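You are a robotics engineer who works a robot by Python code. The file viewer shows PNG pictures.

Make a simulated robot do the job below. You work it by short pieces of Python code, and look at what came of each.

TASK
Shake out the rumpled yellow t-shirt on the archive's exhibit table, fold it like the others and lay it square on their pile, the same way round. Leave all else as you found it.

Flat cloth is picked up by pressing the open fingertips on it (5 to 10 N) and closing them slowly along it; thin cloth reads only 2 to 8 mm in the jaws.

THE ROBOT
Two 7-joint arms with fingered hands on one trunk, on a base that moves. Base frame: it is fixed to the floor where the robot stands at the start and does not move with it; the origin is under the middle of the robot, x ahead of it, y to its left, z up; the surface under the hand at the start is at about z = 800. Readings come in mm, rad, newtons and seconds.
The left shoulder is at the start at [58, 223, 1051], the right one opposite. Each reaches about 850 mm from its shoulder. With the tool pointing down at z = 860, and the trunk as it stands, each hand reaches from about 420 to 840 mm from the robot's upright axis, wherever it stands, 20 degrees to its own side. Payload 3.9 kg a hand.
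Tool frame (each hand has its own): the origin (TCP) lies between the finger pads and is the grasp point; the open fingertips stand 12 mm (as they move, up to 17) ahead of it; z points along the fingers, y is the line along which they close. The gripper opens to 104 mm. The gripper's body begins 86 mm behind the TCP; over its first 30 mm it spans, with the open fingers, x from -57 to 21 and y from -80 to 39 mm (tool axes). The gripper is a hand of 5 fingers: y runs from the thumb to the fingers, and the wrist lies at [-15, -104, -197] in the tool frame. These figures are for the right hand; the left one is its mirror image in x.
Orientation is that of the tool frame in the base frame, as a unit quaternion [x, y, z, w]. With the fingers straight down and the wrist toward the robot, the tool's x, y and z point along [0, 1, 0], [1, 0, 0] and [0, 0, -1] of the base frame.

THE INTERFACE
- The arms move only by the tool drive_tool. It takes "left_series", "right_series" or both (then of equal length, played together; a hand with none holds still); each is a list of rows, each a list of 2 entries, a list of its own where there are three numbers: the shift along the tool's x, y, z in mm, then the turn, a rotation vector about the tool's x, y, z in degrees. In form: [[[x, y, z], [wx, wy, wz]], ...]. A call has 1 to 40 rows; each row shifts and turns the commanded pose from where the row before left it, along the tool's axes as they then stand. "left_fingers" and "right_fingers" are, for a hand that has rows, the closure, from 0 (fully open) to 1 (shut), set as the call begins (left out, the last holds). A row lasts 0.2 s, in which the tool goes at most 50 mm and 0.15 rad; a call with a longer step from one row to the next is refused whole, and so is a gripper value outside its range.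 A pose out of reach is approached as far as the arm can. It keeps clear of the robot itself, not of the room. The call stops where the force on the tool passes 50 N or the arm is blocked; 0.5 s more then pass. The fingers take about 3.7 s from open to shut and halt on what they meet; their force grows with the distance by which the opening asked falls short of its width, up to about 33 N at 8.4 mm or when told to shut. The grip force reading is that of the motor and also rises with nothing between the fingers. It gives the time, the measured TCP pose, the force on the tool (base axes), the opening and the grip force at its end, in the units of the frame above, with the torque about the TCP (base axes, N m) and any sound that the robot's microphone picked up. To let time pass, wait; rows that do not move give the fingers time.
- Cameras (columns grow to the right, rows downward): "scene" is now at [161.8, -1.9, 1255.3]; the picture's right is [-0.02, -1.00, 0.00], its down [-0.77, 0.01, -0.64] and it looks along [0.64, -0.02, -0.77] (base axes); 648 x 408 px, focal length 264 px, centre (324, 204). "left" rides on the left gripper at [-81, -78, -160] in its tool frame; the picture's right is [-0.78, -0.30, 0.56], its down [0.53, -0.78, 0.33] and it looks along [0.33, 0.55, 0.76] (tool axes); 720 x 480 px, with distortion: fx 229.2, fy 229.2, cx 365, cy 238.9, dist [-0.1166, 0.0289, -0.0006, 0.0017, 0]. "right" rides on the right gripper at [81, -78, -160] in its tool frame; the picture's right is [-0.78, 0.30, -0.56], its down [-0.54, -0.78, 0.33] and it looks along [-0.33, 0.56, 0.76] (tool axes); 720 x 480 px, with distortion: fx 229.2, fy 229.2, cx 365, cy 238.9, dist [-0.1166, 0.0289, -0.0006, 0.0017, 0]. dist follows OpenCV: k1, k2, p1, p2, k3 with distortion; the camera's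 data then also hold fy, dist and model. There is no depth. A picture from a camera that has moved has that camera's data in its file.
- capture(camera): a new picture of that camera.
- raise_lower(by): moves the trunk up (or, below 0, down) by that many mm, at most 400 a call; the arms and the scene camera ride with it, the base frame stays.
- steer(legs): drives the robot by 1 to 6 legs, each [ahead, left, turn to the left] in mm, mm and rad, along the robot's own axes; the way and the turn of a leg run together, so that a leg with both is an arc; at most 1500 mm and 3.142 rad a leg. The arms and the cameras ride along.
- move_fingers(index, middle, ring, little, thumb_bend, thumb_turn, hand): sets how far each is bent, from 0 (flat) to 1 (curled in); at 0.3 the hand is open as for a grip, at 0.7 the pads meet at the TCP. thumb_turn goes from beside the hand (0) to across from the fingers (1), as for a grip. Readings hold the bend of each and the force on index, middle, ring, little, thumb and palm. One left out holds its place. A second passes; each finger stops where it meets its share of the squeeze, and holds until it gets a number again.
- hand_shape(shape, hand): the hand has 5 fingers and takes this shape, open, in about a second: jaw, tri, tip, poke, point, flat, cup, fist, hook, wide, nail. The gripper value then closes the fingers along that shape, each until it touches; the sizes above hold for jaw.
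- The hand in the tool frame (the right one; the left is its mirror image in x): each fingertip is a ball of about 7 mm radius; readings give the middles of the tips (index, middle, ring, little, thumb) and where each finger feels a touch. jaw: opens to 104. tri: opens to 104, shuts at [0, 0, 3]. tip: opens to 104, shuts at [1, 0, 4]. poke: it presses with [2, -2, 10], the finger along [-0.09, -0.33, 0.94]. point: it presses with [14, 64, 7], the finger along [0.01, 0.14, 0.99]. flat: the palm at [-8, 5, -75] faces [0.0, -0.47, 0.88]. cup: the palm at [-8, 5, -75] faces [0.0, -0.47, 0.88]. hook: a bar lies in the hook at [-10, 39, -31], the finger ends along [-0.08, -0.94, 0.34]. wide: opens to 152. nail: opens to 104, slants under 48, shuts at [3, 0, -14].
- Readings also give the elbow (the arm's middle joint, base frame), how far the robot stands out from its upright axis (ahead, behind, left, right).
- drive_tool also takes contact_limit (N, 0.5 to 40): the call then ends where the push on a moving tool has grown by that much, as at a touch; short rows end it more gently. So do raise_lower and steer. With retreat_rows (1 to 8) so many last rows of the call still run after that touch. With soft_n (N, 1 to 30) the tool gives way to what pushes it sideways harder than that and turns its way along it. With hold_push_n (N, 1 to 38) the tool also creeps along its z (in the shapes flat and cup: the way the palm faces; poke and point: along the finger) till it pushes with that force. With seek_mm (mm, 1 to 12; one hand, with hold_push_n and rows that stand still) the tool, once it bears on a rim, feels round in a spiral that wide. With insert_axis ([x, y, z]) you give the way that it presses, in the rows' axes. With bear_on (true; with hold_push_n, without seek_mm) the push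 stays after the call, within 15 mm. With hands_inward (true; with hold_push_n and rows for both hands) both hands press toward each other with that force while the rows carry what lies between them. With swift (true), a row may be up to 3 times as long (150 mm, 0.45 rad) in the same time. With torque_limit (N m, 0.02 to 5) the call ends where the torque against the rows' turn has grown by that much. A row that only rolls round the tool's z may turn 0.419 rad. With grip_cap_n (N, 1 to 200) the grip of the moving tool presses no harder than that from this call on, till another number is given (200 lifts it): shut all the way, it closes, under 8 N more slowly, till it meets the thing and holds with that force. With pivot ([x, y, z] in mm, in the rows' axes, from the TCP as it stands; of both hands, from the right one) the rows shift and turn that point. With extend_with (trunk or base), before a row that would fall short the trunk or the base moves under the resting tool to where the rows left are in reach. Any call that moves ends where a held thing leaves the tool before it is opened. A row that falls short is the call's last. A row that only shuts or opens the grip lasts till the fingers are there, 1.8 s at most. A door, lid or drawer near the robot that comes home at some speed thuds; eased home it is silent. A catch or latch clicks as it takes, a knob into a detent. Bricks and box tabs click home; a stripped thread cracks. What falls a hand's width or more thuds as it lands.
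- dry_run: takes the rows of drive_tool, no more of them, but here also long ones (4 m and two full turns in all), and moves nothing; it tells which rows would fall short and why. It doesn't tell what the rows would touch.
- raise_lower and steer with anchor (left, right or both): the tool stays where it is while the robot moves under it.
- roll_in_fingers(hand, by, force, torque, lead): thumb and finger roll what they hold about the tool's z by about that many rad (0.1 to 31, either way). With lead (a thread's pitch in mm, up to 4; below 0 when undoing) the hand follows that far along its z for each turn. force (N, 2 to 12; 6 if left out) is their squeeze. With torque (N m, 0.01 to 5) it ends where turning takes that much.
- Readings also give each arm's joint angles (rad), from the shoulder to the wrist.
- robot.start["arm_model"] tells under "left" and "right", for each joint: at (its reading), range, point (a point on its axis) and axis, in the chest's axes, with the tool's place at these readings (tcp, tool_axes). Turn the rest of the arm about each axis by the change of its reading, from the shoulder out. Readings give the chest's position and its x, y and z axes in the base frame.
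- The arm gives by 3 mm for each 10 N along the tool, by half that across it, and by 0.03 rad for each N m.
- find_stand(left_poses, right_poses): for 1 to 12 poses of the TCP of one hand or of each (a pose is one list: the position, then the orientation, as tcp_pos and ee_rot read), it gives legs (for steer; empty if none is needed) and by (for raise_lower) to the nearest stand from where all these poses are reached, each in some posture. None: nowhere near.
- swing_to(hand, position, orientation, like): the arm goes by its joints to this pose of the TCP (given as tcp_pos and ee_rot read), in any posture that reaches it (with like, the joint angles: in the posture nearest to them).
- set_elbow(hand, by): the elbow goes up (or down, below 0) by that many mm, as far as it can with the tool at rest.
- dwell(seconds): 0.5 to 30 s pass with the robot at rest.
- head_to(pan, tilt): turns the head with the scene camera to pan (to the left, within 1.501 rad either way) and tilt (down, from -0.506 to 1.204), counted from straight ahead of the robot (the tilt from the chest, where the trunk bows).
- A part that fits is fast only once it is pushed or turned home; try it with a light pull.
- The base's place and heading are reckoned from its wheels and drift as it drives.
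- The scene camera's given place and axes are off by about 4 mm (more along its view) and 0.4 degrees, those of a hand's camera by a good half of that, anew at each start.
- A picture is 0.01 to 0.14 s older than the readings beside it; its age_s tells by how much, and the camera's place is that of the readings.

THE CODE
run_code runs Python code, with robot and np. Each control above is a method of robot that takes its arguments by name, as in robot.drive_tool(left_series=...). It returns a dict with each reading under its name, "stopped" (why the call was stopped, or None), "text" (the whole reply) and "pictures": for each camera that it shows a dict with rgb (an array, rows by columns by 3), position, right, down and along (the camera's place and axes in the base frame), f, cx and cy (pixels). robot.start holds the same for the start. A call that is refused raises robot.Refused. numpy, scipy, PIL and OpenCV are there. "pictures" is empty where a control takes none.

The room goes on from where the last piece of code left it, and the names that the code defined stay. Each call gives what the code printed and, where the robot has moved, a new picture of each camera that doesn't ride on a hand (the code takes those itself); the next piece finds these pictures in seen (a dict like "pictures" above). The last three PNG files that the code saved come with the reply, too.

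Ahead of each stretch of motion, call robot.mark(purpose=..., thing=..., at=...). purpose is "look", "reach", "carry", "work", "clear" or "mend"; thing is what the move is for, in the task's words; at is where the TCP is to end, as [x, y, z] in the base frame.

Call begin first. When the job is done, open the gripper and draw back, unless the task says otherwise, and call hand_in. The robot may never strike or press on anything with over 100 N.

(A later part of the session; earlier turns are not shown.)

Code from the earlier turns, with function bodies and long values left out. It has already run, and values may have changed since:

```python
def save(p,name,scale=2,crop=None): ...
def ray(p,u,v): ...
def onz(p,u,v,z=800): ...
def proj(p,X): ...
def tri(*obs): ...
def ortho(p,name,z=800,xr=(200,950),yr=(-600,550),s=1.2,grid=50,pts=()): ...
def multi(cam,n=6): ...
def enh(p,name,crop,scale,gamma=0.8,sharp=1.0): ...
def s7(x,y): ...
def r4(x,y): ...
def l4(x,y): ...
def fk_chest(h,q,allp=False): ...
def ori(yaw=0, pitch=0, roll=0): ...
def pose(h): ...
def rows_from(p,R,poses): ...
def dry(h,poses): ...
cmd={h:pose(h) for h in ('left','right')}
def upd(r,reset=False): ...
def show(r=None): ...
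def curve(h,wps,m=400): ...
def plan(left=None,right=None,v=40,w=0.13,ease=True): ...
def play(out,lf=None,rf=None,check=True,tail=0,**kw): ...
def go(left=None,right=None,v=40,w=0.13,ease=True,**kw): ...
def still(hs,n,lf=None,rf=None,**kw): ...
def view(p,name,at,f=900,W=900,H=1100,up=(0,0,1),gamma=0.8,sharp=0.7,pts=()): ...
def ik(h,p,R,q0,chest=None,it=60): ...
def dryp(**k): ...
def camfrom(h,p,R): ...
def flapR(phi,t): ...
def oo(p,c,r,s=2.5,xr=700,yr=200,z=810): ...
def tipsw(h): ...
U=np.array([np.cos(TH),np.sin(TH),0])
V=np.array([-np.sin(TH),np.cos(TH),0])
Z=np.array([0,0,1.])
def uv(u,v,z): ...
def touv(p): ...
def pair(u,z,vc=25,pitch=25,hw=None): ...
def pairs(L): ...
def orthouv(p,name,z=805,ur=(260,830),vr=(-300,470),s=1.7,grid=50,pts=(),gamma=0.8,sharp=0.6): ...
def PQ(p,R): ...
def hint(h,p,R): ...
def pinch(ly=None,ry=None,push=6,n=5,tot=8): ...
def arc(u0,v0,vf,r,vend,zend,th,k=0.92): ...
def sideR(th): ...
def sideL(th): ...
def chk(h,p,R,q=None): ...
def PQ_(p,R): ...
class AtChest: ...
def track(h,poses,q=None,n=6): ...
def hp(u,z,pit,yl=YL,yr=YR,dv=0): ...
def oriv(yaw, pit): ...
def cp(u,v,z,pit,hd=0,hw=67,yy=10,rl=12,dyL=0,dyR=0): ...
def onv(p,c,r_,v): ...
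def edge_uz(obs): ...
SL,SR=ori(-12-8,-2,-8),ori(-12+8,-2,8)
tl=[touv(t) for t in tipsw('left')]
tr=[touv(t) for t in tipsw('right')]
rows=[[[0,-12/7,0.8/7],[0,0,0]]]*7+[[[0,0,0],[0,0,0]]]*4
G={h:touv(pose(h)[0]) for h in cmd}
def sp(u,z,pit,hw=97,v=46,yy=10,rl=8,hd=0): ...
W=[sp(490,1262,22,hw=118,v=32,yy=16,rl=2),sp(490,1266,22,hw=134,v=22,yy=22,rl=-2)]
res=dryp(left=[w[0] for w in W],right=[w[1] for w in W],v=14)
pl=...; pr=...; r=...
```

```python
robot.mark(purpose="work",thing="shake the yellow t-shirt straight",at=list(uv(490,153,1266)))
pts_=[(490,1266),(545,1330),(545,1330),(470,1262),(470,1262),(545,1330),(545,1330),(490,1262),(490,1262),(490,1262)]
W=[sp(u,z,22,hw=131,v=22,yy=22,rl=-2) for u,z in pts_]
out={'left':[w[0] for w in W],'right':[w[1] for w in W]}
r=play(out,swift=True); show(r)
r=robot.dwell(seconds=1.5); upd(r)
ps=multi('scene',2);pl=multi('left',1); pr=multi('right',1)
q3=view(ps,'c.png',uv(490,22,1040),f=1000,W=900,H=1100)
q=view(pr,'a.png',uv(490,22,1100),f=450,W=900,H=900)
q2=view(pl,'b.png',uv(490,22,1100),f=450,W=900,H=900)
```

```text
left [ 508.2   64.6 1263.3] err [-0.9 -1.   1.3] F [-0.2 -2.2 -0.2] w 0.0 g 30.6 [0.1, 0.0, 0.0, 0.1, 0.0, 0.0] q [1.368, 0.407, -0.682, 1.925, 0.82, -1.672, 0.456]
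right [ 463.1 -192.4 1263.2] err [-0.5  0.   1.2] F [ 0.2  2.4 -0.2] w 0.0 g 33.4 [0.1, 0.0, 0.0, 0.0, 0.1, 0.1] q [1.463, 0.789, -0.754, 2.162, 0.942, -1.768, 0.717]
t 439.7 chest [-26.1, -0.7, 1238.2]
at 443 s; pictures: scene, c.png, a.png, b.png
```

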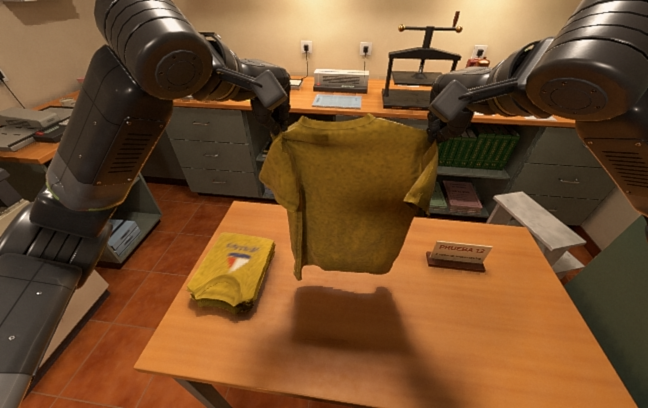

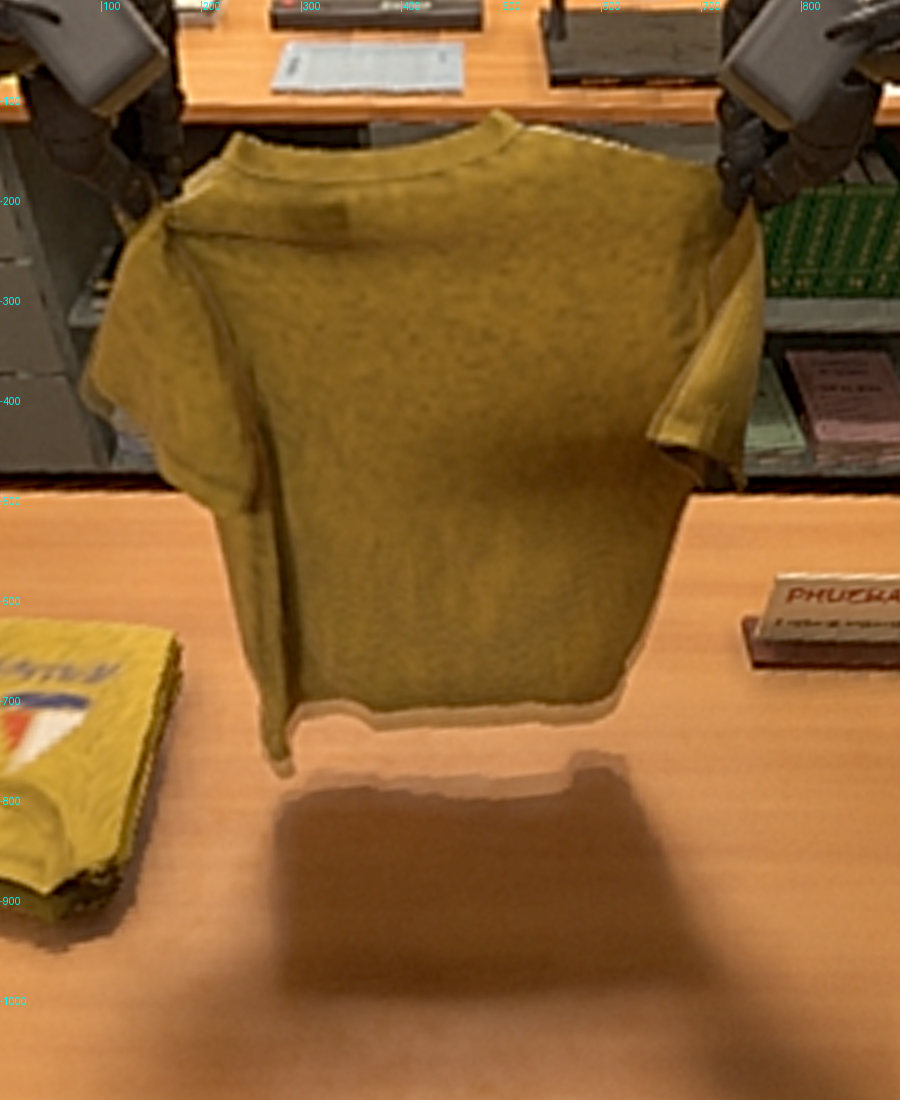

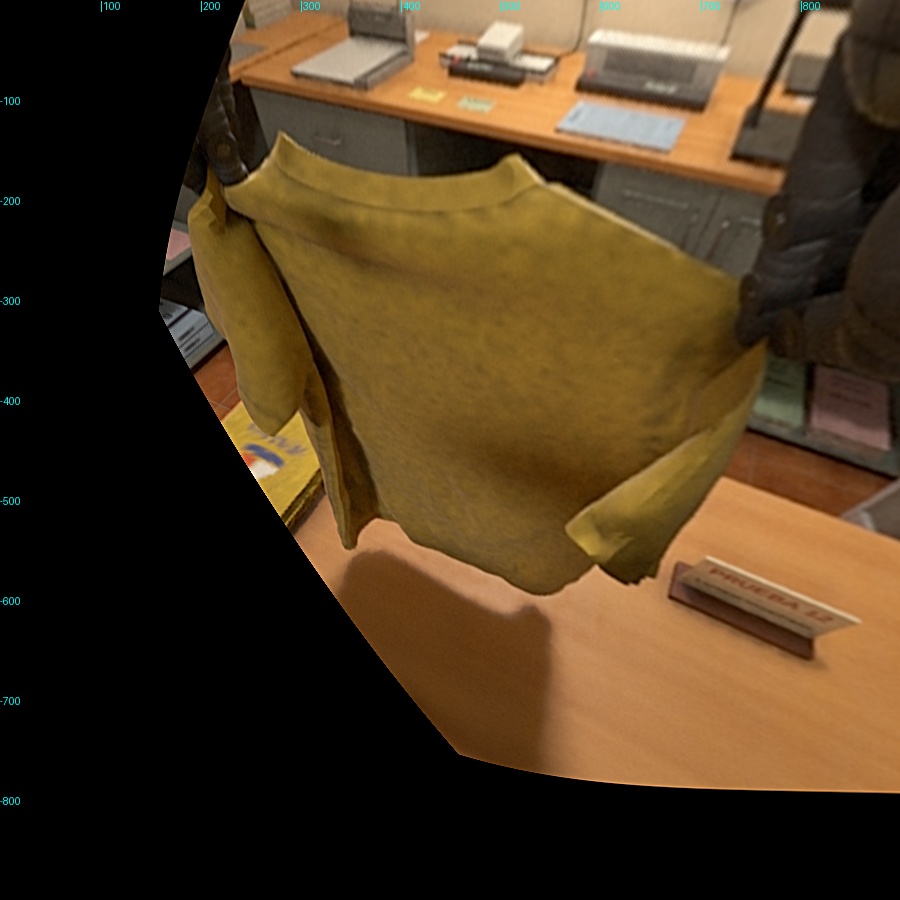

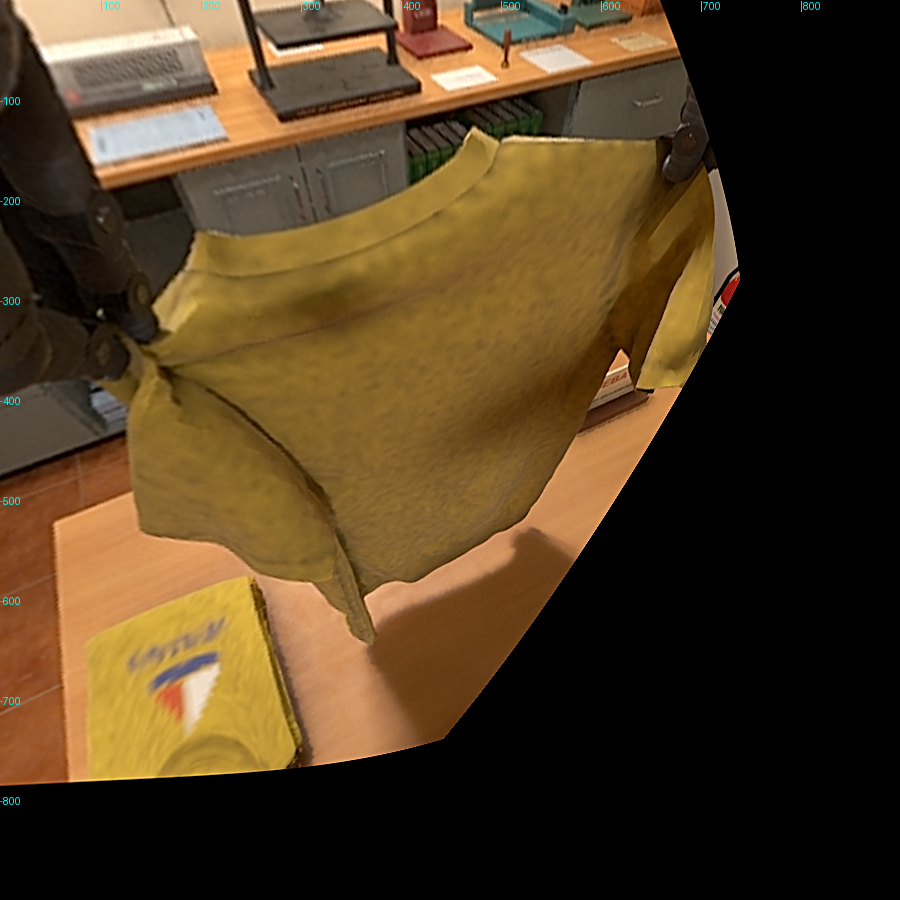

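```python
for u0,pit,yy in ((265,0,40),(265,10,50),(280,5,40),(280,0,30),(300,5,30)):
    W=[sp(400,1258,14,hw=131,v=0,yy=30,rl=-2),sp(u0,1240,pit,hw=131,v=-25,yy=yy,rl=-2),sp(u0+5,1200,pit,hw=131,v=-15,yy=yy,rl=-2),sp(u0+40,1170,pit,hw=131,v=22,yy=yy,rl=-2),sp(400,1090,10,hw=131,v=22,yy=30,rl=-2)]
    print(u0,pit,yy,dryp(left=[w[0] for w in W],right=[w[1] for w in W],v=30))
```

```text
265 0 40 (18, ['right hand would fall short: row 10, 11 (row 10: joint 4 at its end (1 is at the shoulder); short by 8.0 mm and 0.0 rad; another posture of the arm reaches the last pose; with extend_with the robot looks for a place from which the', ('left', [0.96, 0.59, -0.73, 2.25, 0.85, -1.6, 0.46], np.float64(0.0)), ('right', [0.99, 0.95, -0.76, 2.5, 0.88, -1.63, 0.82], np.float64(0.0))])
265 10 50 (18, ['right hand would fall short: row 8, 9, 10, 11 (row 8: joint 4 at its end (1 is at the shoulder); short by 10.0 mm and 0.017 rad; another posture of the arm reaches the last pose; with extend_with the robot looks for a place from w', ('left', [0.89, 0.51, -0.64, 2.25, 0.8, -1.68, 0.39], np.float64(0.0)), ('right', [0.96, 0.93, -0.73, 2.5, 0.87, -1.65, 0.8], np.float64(0.0))])
280 5 40 (17, ['right hand would fall short: row 10, 11 (row 10: joint 4 at its end (1 is at the shoulder); short by 34.0 mm and 0.0 rad; another posture of the arm reaches the last pose; with extend_with the robot looks for a place from which th', ('left', [0.95, 0.58, -0.72, 2.25, 0.84, -1.62, 0.45], np.float64(0.0)), ('right', [0.99, 0.95, -0.76, 2.5, 0.88, -1.63, 0.82], np.float64(0.0))])
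280 0 30 (17, ['right hand would fall short: row 10 (row 10: joint 4 at its end (1 is at the shoulder); short by 22.0 mm and 0.0 rad; another posture of the arm reaches the last pose; with extend_with the robot looks for a place from which the ro', ('left', [1.03, 0.65, -0.82, 2.25, 0.88, -1.54, 0.52], np.float64(0.0)), ('right', [1.05, 0.98, -0.83, 2.5, 0.89, -1.59, 0.85], np.float64(0.0))])
300 5 30 (16, ['right hand would fall short: row 9, 10 (row 9: joint 4 at its end (1 is at the shoulder); short by 17.0 mm and 0.0 rad; another posture of the arm reaches the last pose; with extend_with the robot looks for a place from which the ', ('left', [1.01, 0.64, -0.8, 2.25, 0.87, -1.55, 0.51], np.float64(0.0)), ('right', [1.02, 0.97, -0.8, 2.5, 0.89, -1.61, 0.84], np.float64(0.0))])
at 444 s; pictures: scene
```

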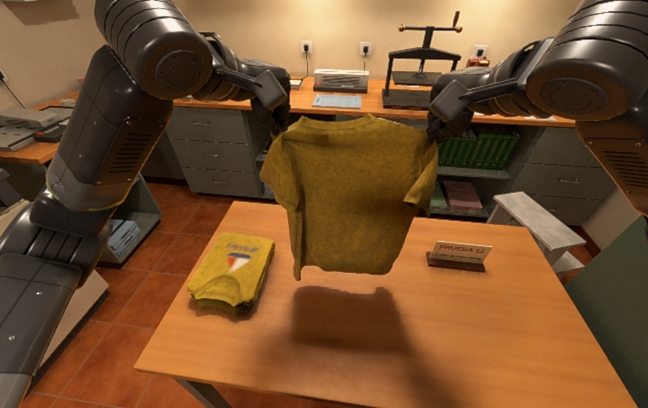

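```python
for u0,pit,yy in ((275,-10,40),(275,-20,35),(285,-12,30),(290,-15,25)):
    W=[sp(400,1258,5,hw=131,v=5,yy=28,rl=-2),sp(u0,1238,pit,hw=131,v=-15,yy=yy,rl=-2),sp(u0+5,1200,pit,hw=131,v=-5,yy=yy,rl=-2),sp(u0+40,1168,pit+3,hw=131,v=26,yy=yy,rl=-2),sp(400,1090,0,hw=131,v=24,yy=28,rl=-2)]
    print(u0,pit,yy,dryp(left=[w[0] for w in W],right=[w[1] for w in W],v=30))
```

```text
275 -10 40 (17, ['every row is in reach', ('left', [1.05, 0.56, -0.76, 2.13, 1.0, -1.69, 0.51], np.float64(0.0)), ('right', [1.04, 0.89, -0.74, 2.38, 1.05, -1.71, 0.83], np.float64(0.0))])
275 -20 35 (17, ['every row is in reach', ('left', [1.1, 0.6, -0.83, 2.13, 1.03, -1.64, 0.54], np.float64(0.0)), ('right', [1.09, 0.93, -0.81, 2.38, 1.07, -1.66, 0.86], np.float64(0.0))])
285 -12 30 (17, ['every row is in reach', ('left', [1.12, 0.61, -0.84, 2.13, 1.04, -1.63, 0.55], np.float64(0.0)), ('right', [1.12, 0.94, -0.84, 2.38, 1.08, -1.64, 0.87], np.float64(0.0))])
290 -15 25 (16, ['every row is in reach', ('left', [1.16, 0.64, -0.9, 2.13, 1.06, -1.58, 0.58], np.float64(0.0)), ('right', [1.18, 0.97, -0.91, 2.38, 1.1, -1.6, 0.89], np.float64(0.0))])
at 444 s; pictures: scene
```

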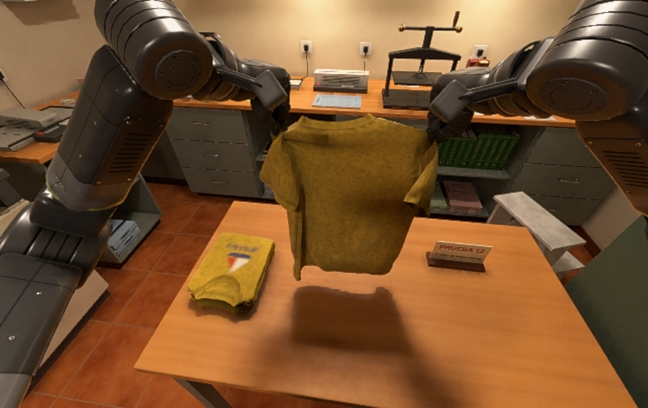

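```python
robot.mark(purpose="work",thing="lay the yellow t-shirt out print down",at=list(uv(660,153,825)))
W=[sp(400,1258,5,hw=131,v=5,yy=28,rl=-2),sp(280,1240,-15,hw=131,v=-18,yy=34,rl=-2),sp(278,1200,-15,hw=131,v=-8,yy=34,rl=-2),sp(315,1168,-12,hw=131,v=28,yy=34,rl=-2),sp(400,1090,-3,hw=131,v=24,yy=28,rl=-2),sp(470,1020,0,hw=131,v=22,yy=24,rl=-2)]
res=dryp(left=[w[0] for w in W],right=[w[1] for w in W],v=24); print(res)
if res[1][0].startswith('every'):
    r=go(left=[w[0] for w in W],right=[w[1] for w in W],v=24)
    ps=multi('scene',3);pl=multi('left',2); pr=multi('right',2)
    b=orthouv(ps,'o.png',805,(200,620),(-200,300),2,50)
    q=view(pr,'a.png',uv(400,22,850),f=450,W=900,H=800,up=(1,0,0.3))
    q2=view(pl,'b.png',uv(400,22,850),f=450,W=900,H=800,up=(1,0,0.3))
```

```text
(26, ['every row is in reach', ('left', [1.02, 0.52, -0.92, 1.88, 0.84, -1.46, 0.46], np.float64(0.0)), ('right', [0.96, 0.9, -0.9, 2.16, 0.86, -1.47, 0.76], np.float64(0.0))])
left [ 488.4   67.9 1020.9] err [-1.  -1.2  0.9] F [-0.7 -1.5 -0.2] w 0.0 g 15.2 [0.0, 0.0, 0.1, 0.0, 0.0, 0.0] q [1.237, 0.62, -1.194, 1.885, 0.969, -1.297, 0.6]
right [ 443.9 -188.5 1020.5] err [-0.   0.5  0.5] F [-0.1  2.  -0.1] w 0.0 g 32.6 [0.1, 0.1, 0.0, 0.0, 0.1, 0.0] q [1.243, 0.986, -1.236, 2.162, 0.93, -1.325, 0.885]
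t 450.1 chest [-26.2, -0.6, 1236.8]
at 453 s; pictures: scene, o.png, a.png, b.png
```

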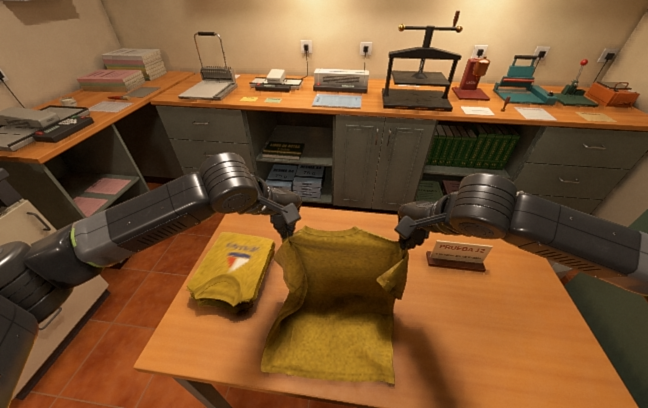

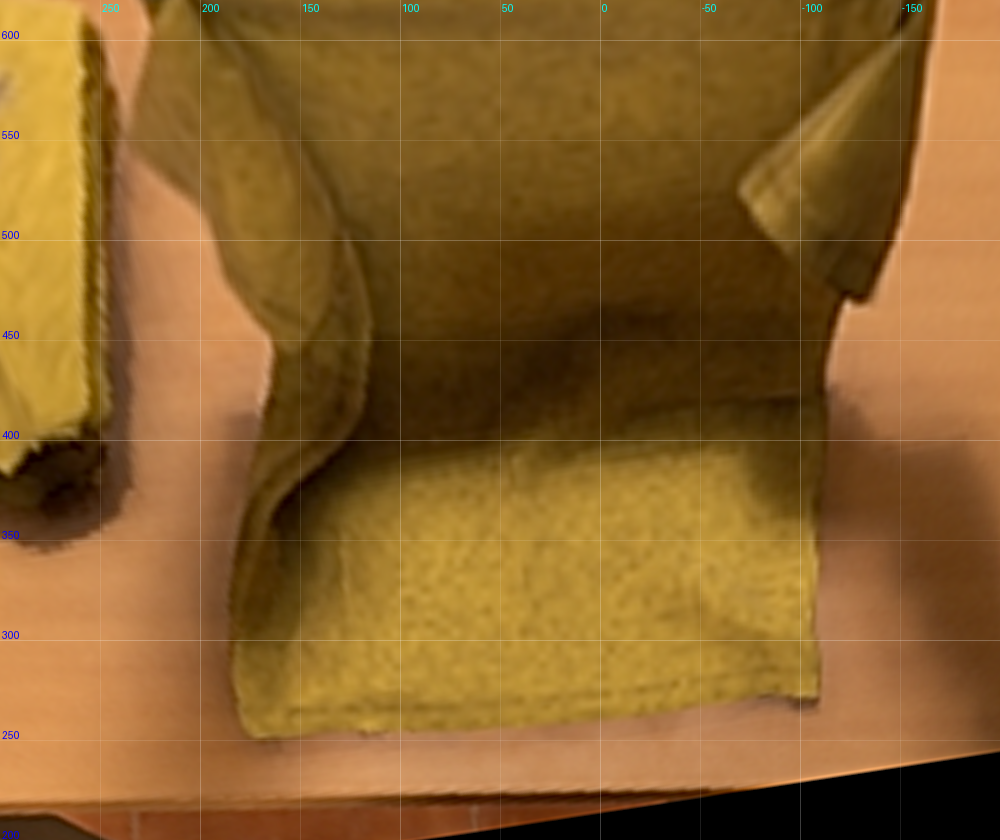

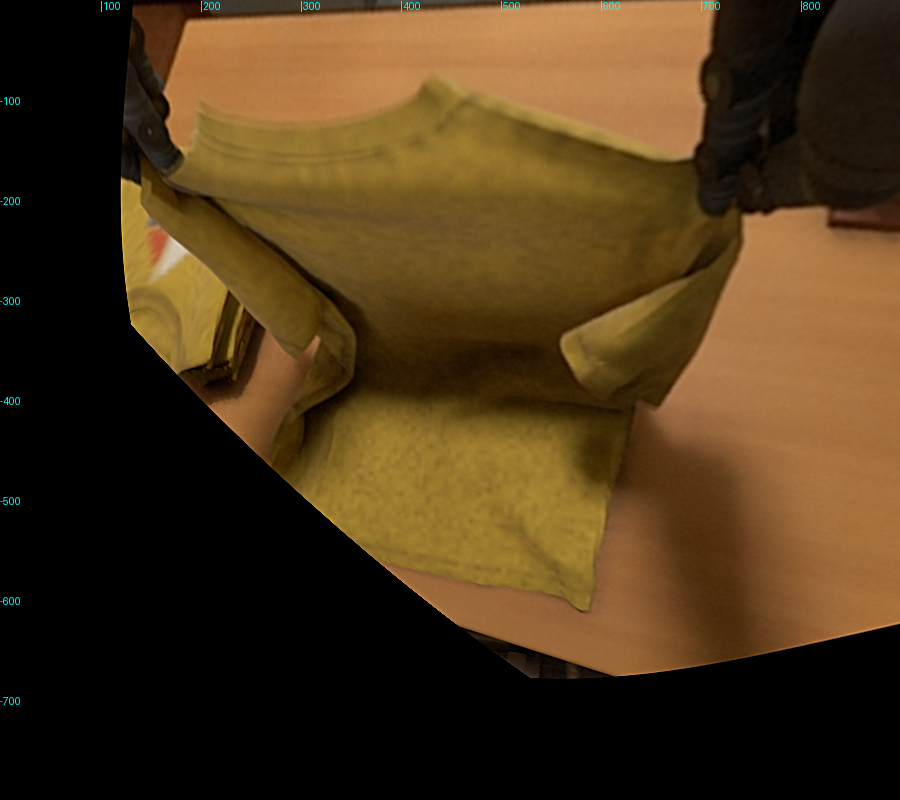

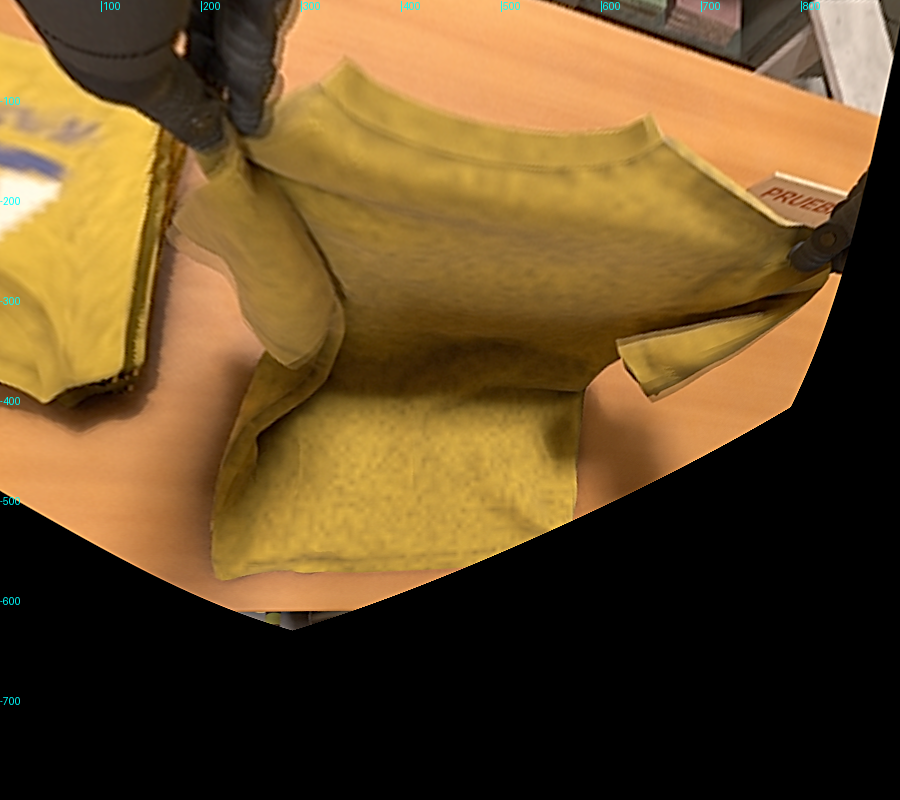

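```python
W=[sp(522,1012,2,hw=131,v=22,yy=24,rl=-2,hd=-1)]
r=go(left=[w[0] for w in W],right=[w[1] for w in W],v=16)
r=robot.raise_lower(by=-85); upd(r,True); show(r)
W=[sp(585,885,0,hw=131,v=22,yy=22,rl=-2,hd=-2),sp(630,845,-3,hw=131,v=22,yy=20,rl=0,hd=-2),sp(655,828,-5,hw=130,v=22,yy=18,rl=2,hd=-2)]
res=dryp(left=[w[0] for w in W],right=[w[1] for w in W],v=18); print(res)
if res[1][0].startswith('every'):
    r=go(left=[w[0] for w in W],right=[w[1] for w in W],v=18)
ps=multi('scene',3);pl=multi('left',2); pr=multi('right',2)
b=orthouv(ps,'o.png',805,(200,780),(-230,300),1.8,50)
bl=orthouv(pl,'a.png',808,(420,760),(-230,260),2,50)
br=orthouv(pr,'b.png',808,(420,760),(-230,260),2,50)
```

```text
left [ 541.5   58.7 1013.3] err [-1.4 -0.9  1.3] F [-0.4 -1.6 -0.2] w 0.0 g 14.9 [0.0, 0.0, 0.0, 0.0, 0.0, 0.0] q [1.241, 0.538, -1.194, 1.681, 0.956, -1.203, 0.476]
right [ 493.  -197.  1013.2] err [0.1 0.6 1.2] F [-0.2  2.  -0.1] w 0.0 g 33.2 [0.0, 0.0, 0.1, 0.0, 0.0, 0.0] q [1.232, 0.934, -1.234, 1.998, 0.901, -1.25, 0.803]
t 456.2 chest [-25.8, -0.7, 1236.8]
left [541.6  58.6 929.4] err [0. 0. 0.] F [-0.3 -1.5 -0.1] w 0.0 g 14.9 [0.0, 0.0, 0.1, 0.0, 0.0, 0.0] q [1.077, 0.452, -0.895, 1.744, 0.808, -1.4, 0.365]
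right [ 492.6 -197.4  929. ] err [0. 0. 0.] F [ 0.1  1.9 -0.3] w 0.0 g 32.7 [0.0, 0.1, 0.1, 0.0, 0.0, 0.0] q [0.955, 0.836, -0.815, 2.058, 0.798, -1.456, 0.661]
t 458.1 chest [-11.9, -0.7, 1152.1]
(10, ['every row is in reach', ('left', [1.24, 0.04, -0.9, 0.64, 0.92, -1.04, -0.06], np.float64(0.0)), ('right', [1.01, 0.57, -0.87, 1.3, 0.82, -1.18, 0.42], np.float64(0.0))])
left [676.3  34.7 827. ] err [ 0.4 -0.4 -1. ] F [-0.4 -1.6  0.3] w 0.0 g 14.9 [0.1, 0.0, 0.0, 0.0, 0.0, 0.1] q [1.225, 0.049, -0.89, 0.67, 0.901, -1.056, -0.045]
right [ 622.5 -220.1  827.7] err [ 0.7 -0.9 -0.3] F [-0.2  2.   0. ] w 0.0 g 32.4 [0.0, 0.0, 0.0, 0.1, 0.0, 0.1] q [1.0, 0.571, -0.848, 1.318, 0.808, -1.187, 0.422]
t 460.8 chest [-10.5, -1.1, 1152.1]
at 462 s; pictures: scene, o.png, a.png, b.png
```

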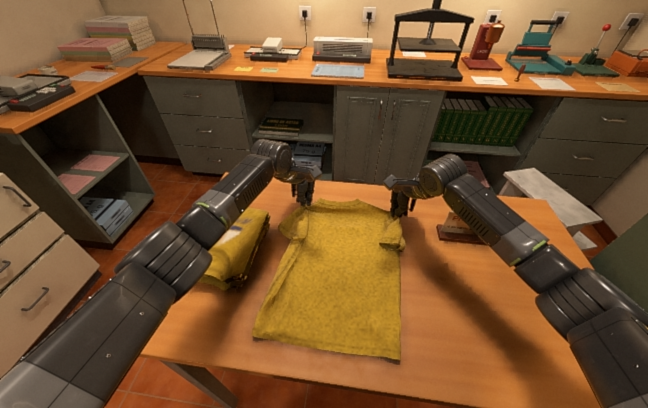

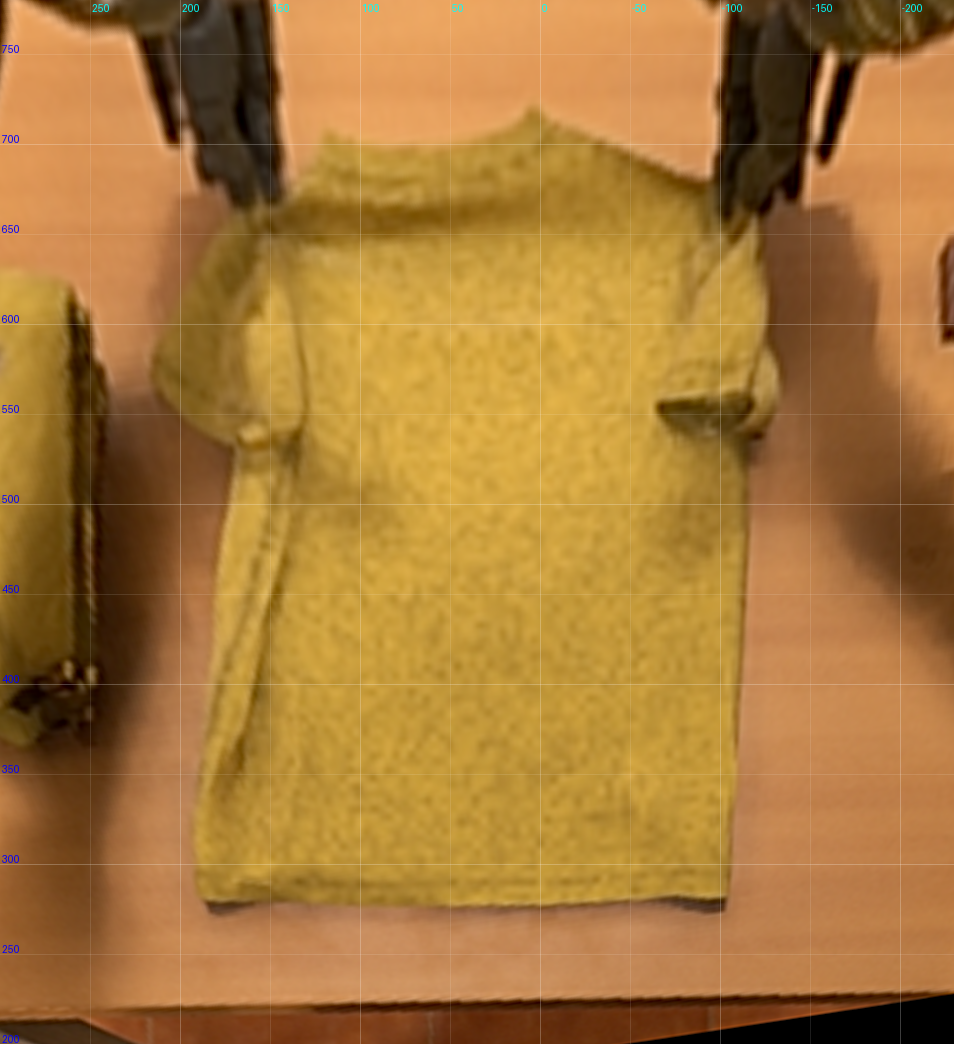

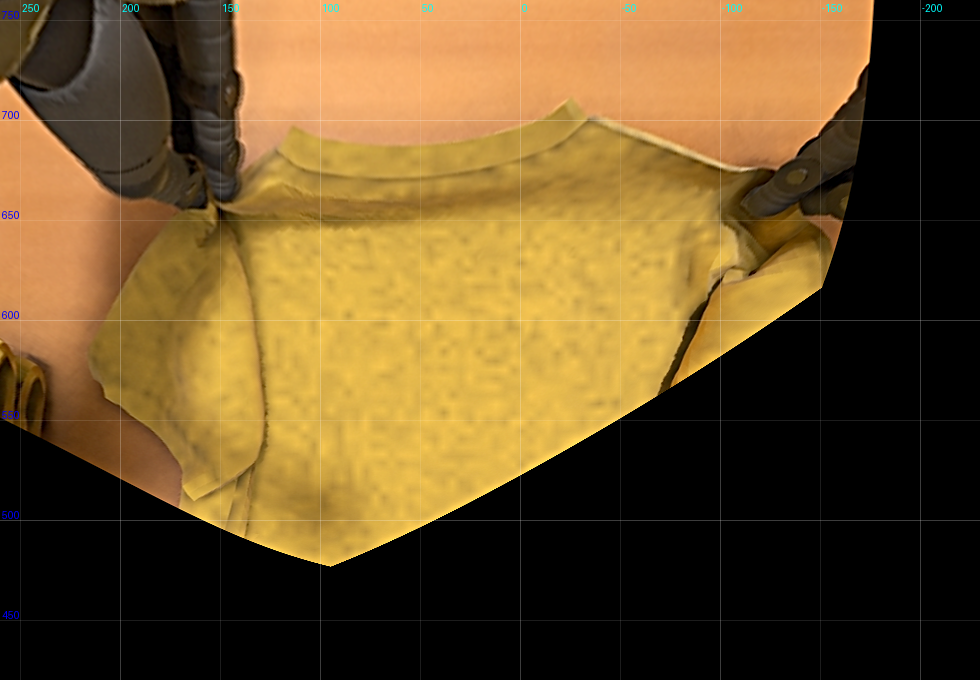

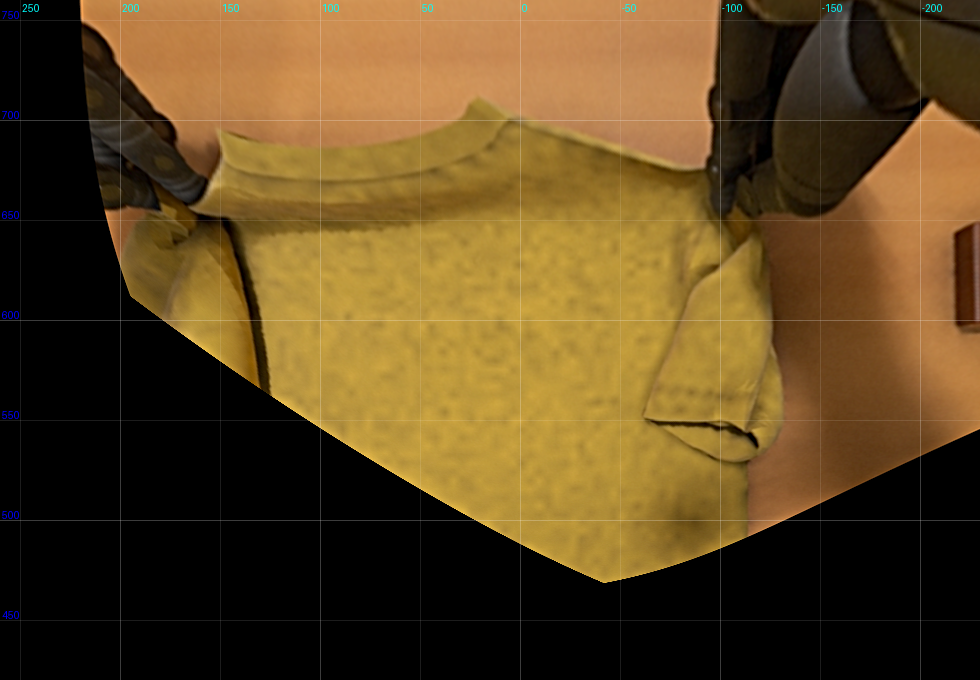

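```python
X,e=tri(bl(293,128),br(220,130)); print('collarL',touv(X),e)
X,e=tri(bl(570,100),br(478,97)); print('collarR',touv(X),e)
pl=multi('left',5); pr=multi('right',5); ps=multi('scene',6)
q2=view(pl,'a.png',uv(620,150,815),f=1000,W=1000,H=900,up=(1,0,0.3))
q=view(pr,'b.png',uv(620,-95,815),f=1000,W=1000,H=900,up=(1,0,0.3))
q4=view(pr,'c.png',uv(640,140,820),f=1500,W=1000,H=800)
print([touv(pose(h)[0]) for h in cmd]); print(np.round([touv(t) for t in tipsw('left')]))
```

```text
collarL [673.2 112.2 842.4] [1.1, 1.1]
collarR [681.    3.4 848.7] [0.4, 0.4]
[array([660. , 151.6, 827. ]), array([ 651.3, -108.7,  827.7])]
[[659. 144. 823.]
 [668. 159. 819.]
 [669. 179. 826.]
 [676. 193. 836.]
 [655. 156. 824.]]
at 462 s; pictures: a.png, b.png, c.png
```

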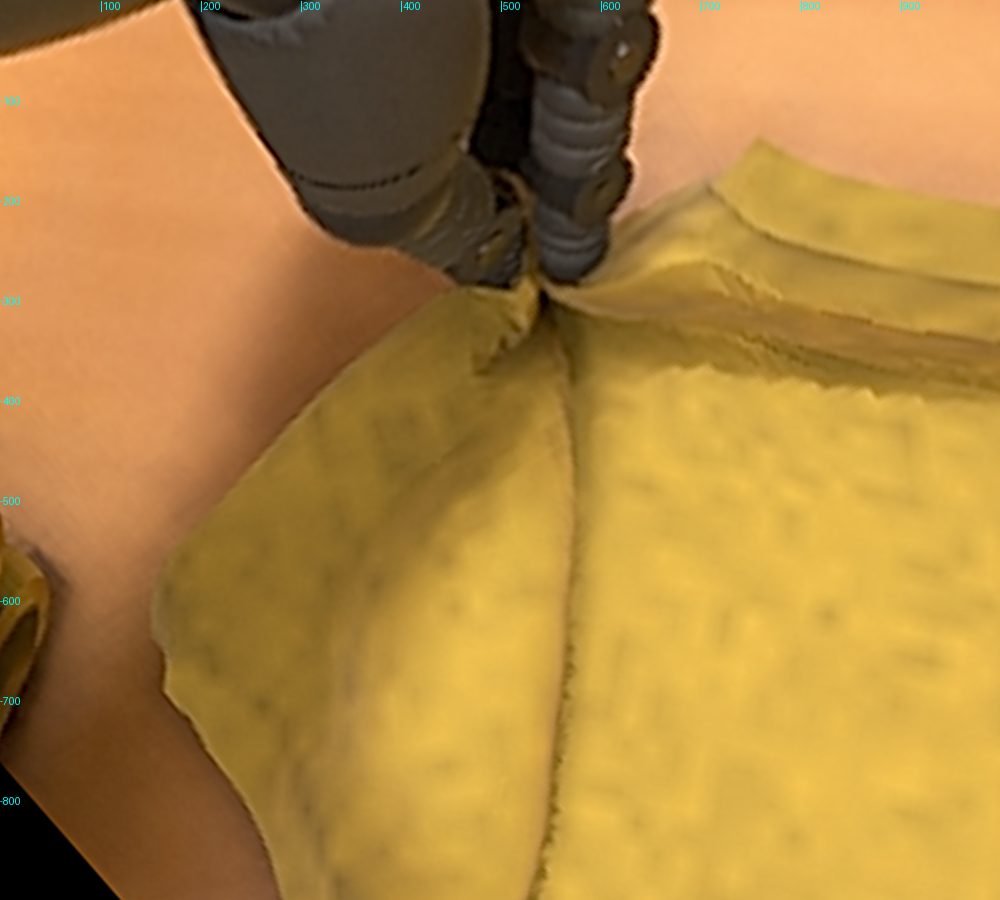

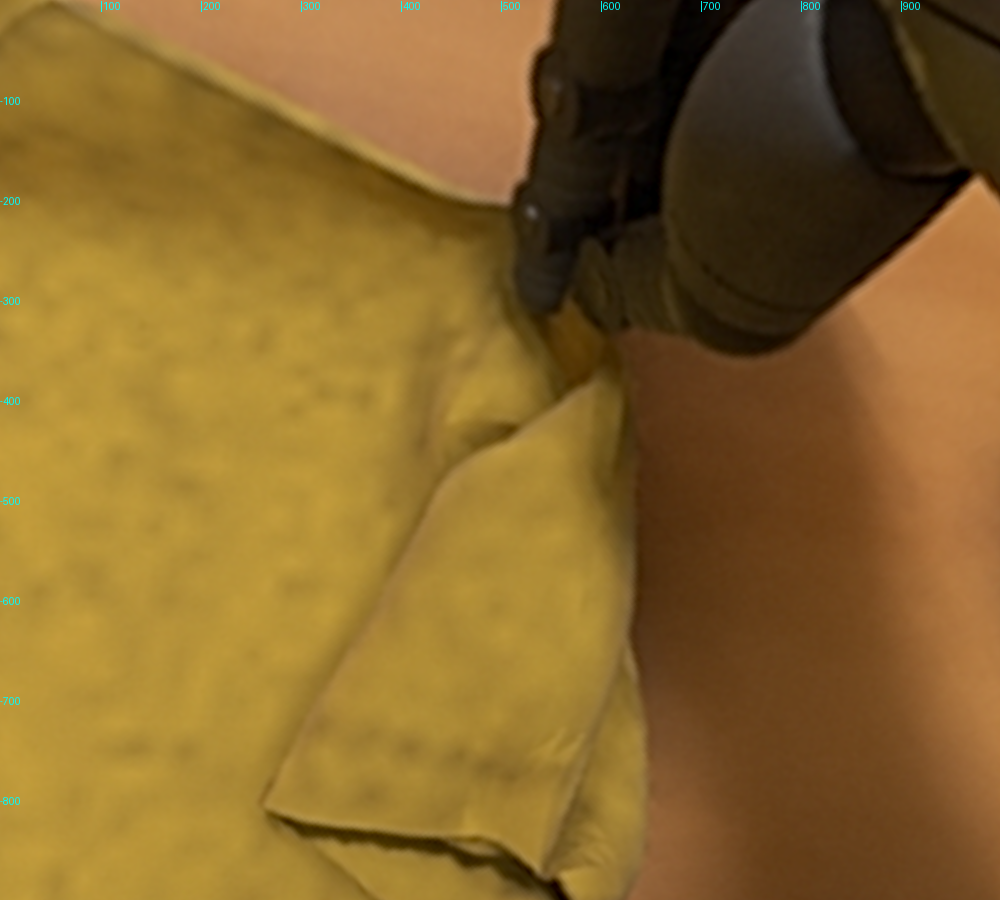

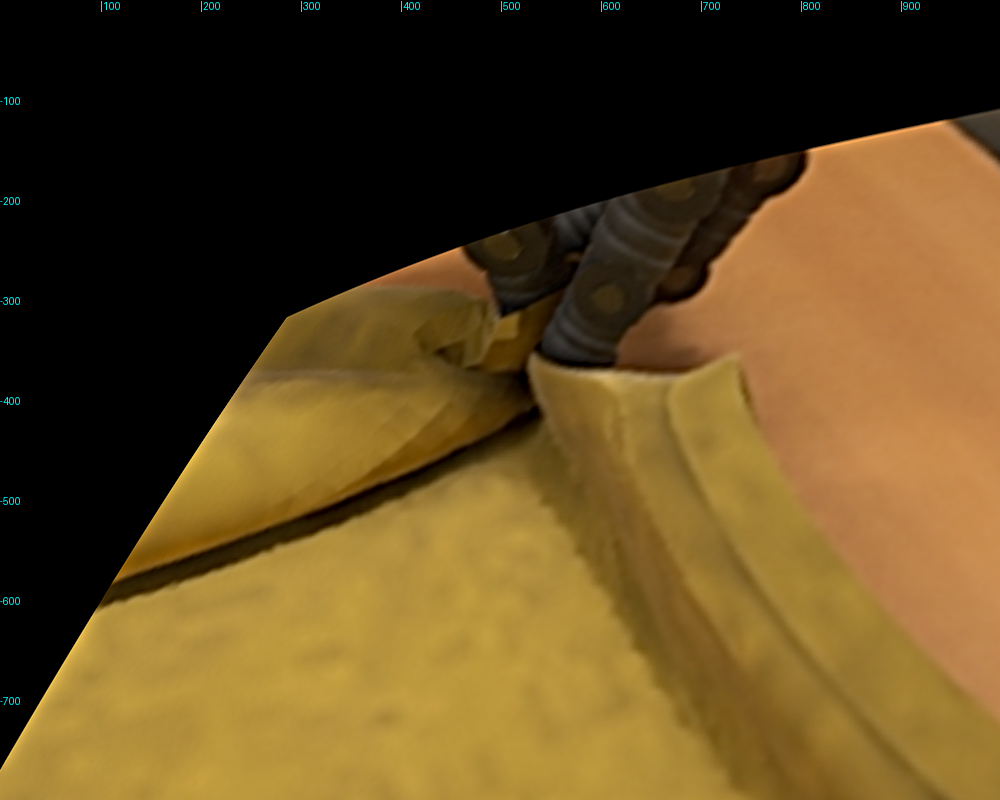

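```python
robot.mark(purpose="reach",thing="right cuff and right hem corner of the yellow t-shirt",at=list(uv(565,-75,820)))
out={}
p,R=cmd['left']; out['left']=[(p+Z*dz+U*du+V*dv,R) for dz,du,dv in [(0,2,1),(0,5,3),(1,8,6),(4,11,10),(12,12,15),(26,10,18),(44,4,18)]]
p,R=cmd['right']; out['right']=[(p+Z*dz+U*du+V*dv,R) for dz,du,dv in [(0,3,0),(0,7,0),(1,10,0),(4,12,0),(12,12,0),(26,8,0),(44,2,0)]]
r=play(out,lf=0.74,rf=0.74); show(r)
L=[(uv(560,140,915),ori(-45,0,0)),(uv(400,20,915),ori(-80,0,0)),(uv(312,-90,875),ori(-100,0,0))]
Rr=[(uv(630,-100,890),ori(25,0,0)),(uv(595,-88,890),ori(48,0,0)),(uv(570,-76,875),ori(60,0,0))]
res=dryp(left=L,right=Rr,v=42); print(res)
if res[1][0].startswith('every'):
    r=go(left=L,right=Rr,v=42,lf=0.68,rf=0.7)
ps=multi('scene',4);pl=multi('left',3); pr=multi('right',3)
tl=[touv(t) for t in tipsw('left')]; tr=[touv(t) for t in tipsw('right')]
b=orthouv(ps,'o.png',805,(200,780),(-230,300),1.8,50)
bl=orthouv(pl,'a.png',805,(230,760),(-230,260),2,50,pts=tl+tr)
br=orthouv(pr,'b.png',808,(420,760),(-200,260),2.4,50,pts=tl+tr)
```

```text
left [683.6  52.7 870.5] err [ 0.6  0.6 -1.5] F [-0.1 -0.3 -0.3] w 28.1 g 0.1 [0.0, 0.0, 0.0, 0.0, 0.0, 0.0] q [1.281, 0.086, -0.859, 0.709, 0.916, -1.141, -0.054]
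right [ 623.9 -221.4  871.6] err [ 0.1 -1.8 -0.4] F [-0.1  0.3 -0.2] w 27.4 g 0.0 [0.0, 0.0, 0.0, 0.0, 0.0, 0.0] q [1.061, 0.581, -0.824, 1.358, 0.834, -1.279, 0.428]
t 464.2 chest [-10.6, -0.9, 1152.1]
(12, ['every row is in reach', ('left', [0.95, 0.09, -1.16, 1.87, 1.11, -1.39, -0.23], np.float64(0.0)), ('right', [1.0, 0.67, -0.82, 1.49, 1.35, -1.25, -0.49], np.float64(0.0))])
left [ 291.9 -142.4  873.5] err [ 0.3  0.4 -1.5] F [-0.2  0.3 -0.1] w 33.1 g 0.0 [0.1, 0.0, 0.1, 0.0, 0.0, 0.0] q [0.967, 0.099, -1.178, 1.878, 1.121, -1.372, -0.216]
right [ 548.6 -174.7  873.8] err [ 0.5 -0.9 -1.2] F [-0.2  0.3 -0.1] w 30.8 g 0.1 [0.0, 0.1, 0.0, 0.1, 0.1, 0.0] q [1.007, 0.679, -0.833, 1.499, 1.351, -1.236, -0.483]
t 467.0 chest [-11.8, -1.6, 1152.4]
at 467 s; pictures: scene, o.png, a.png, b.png
```

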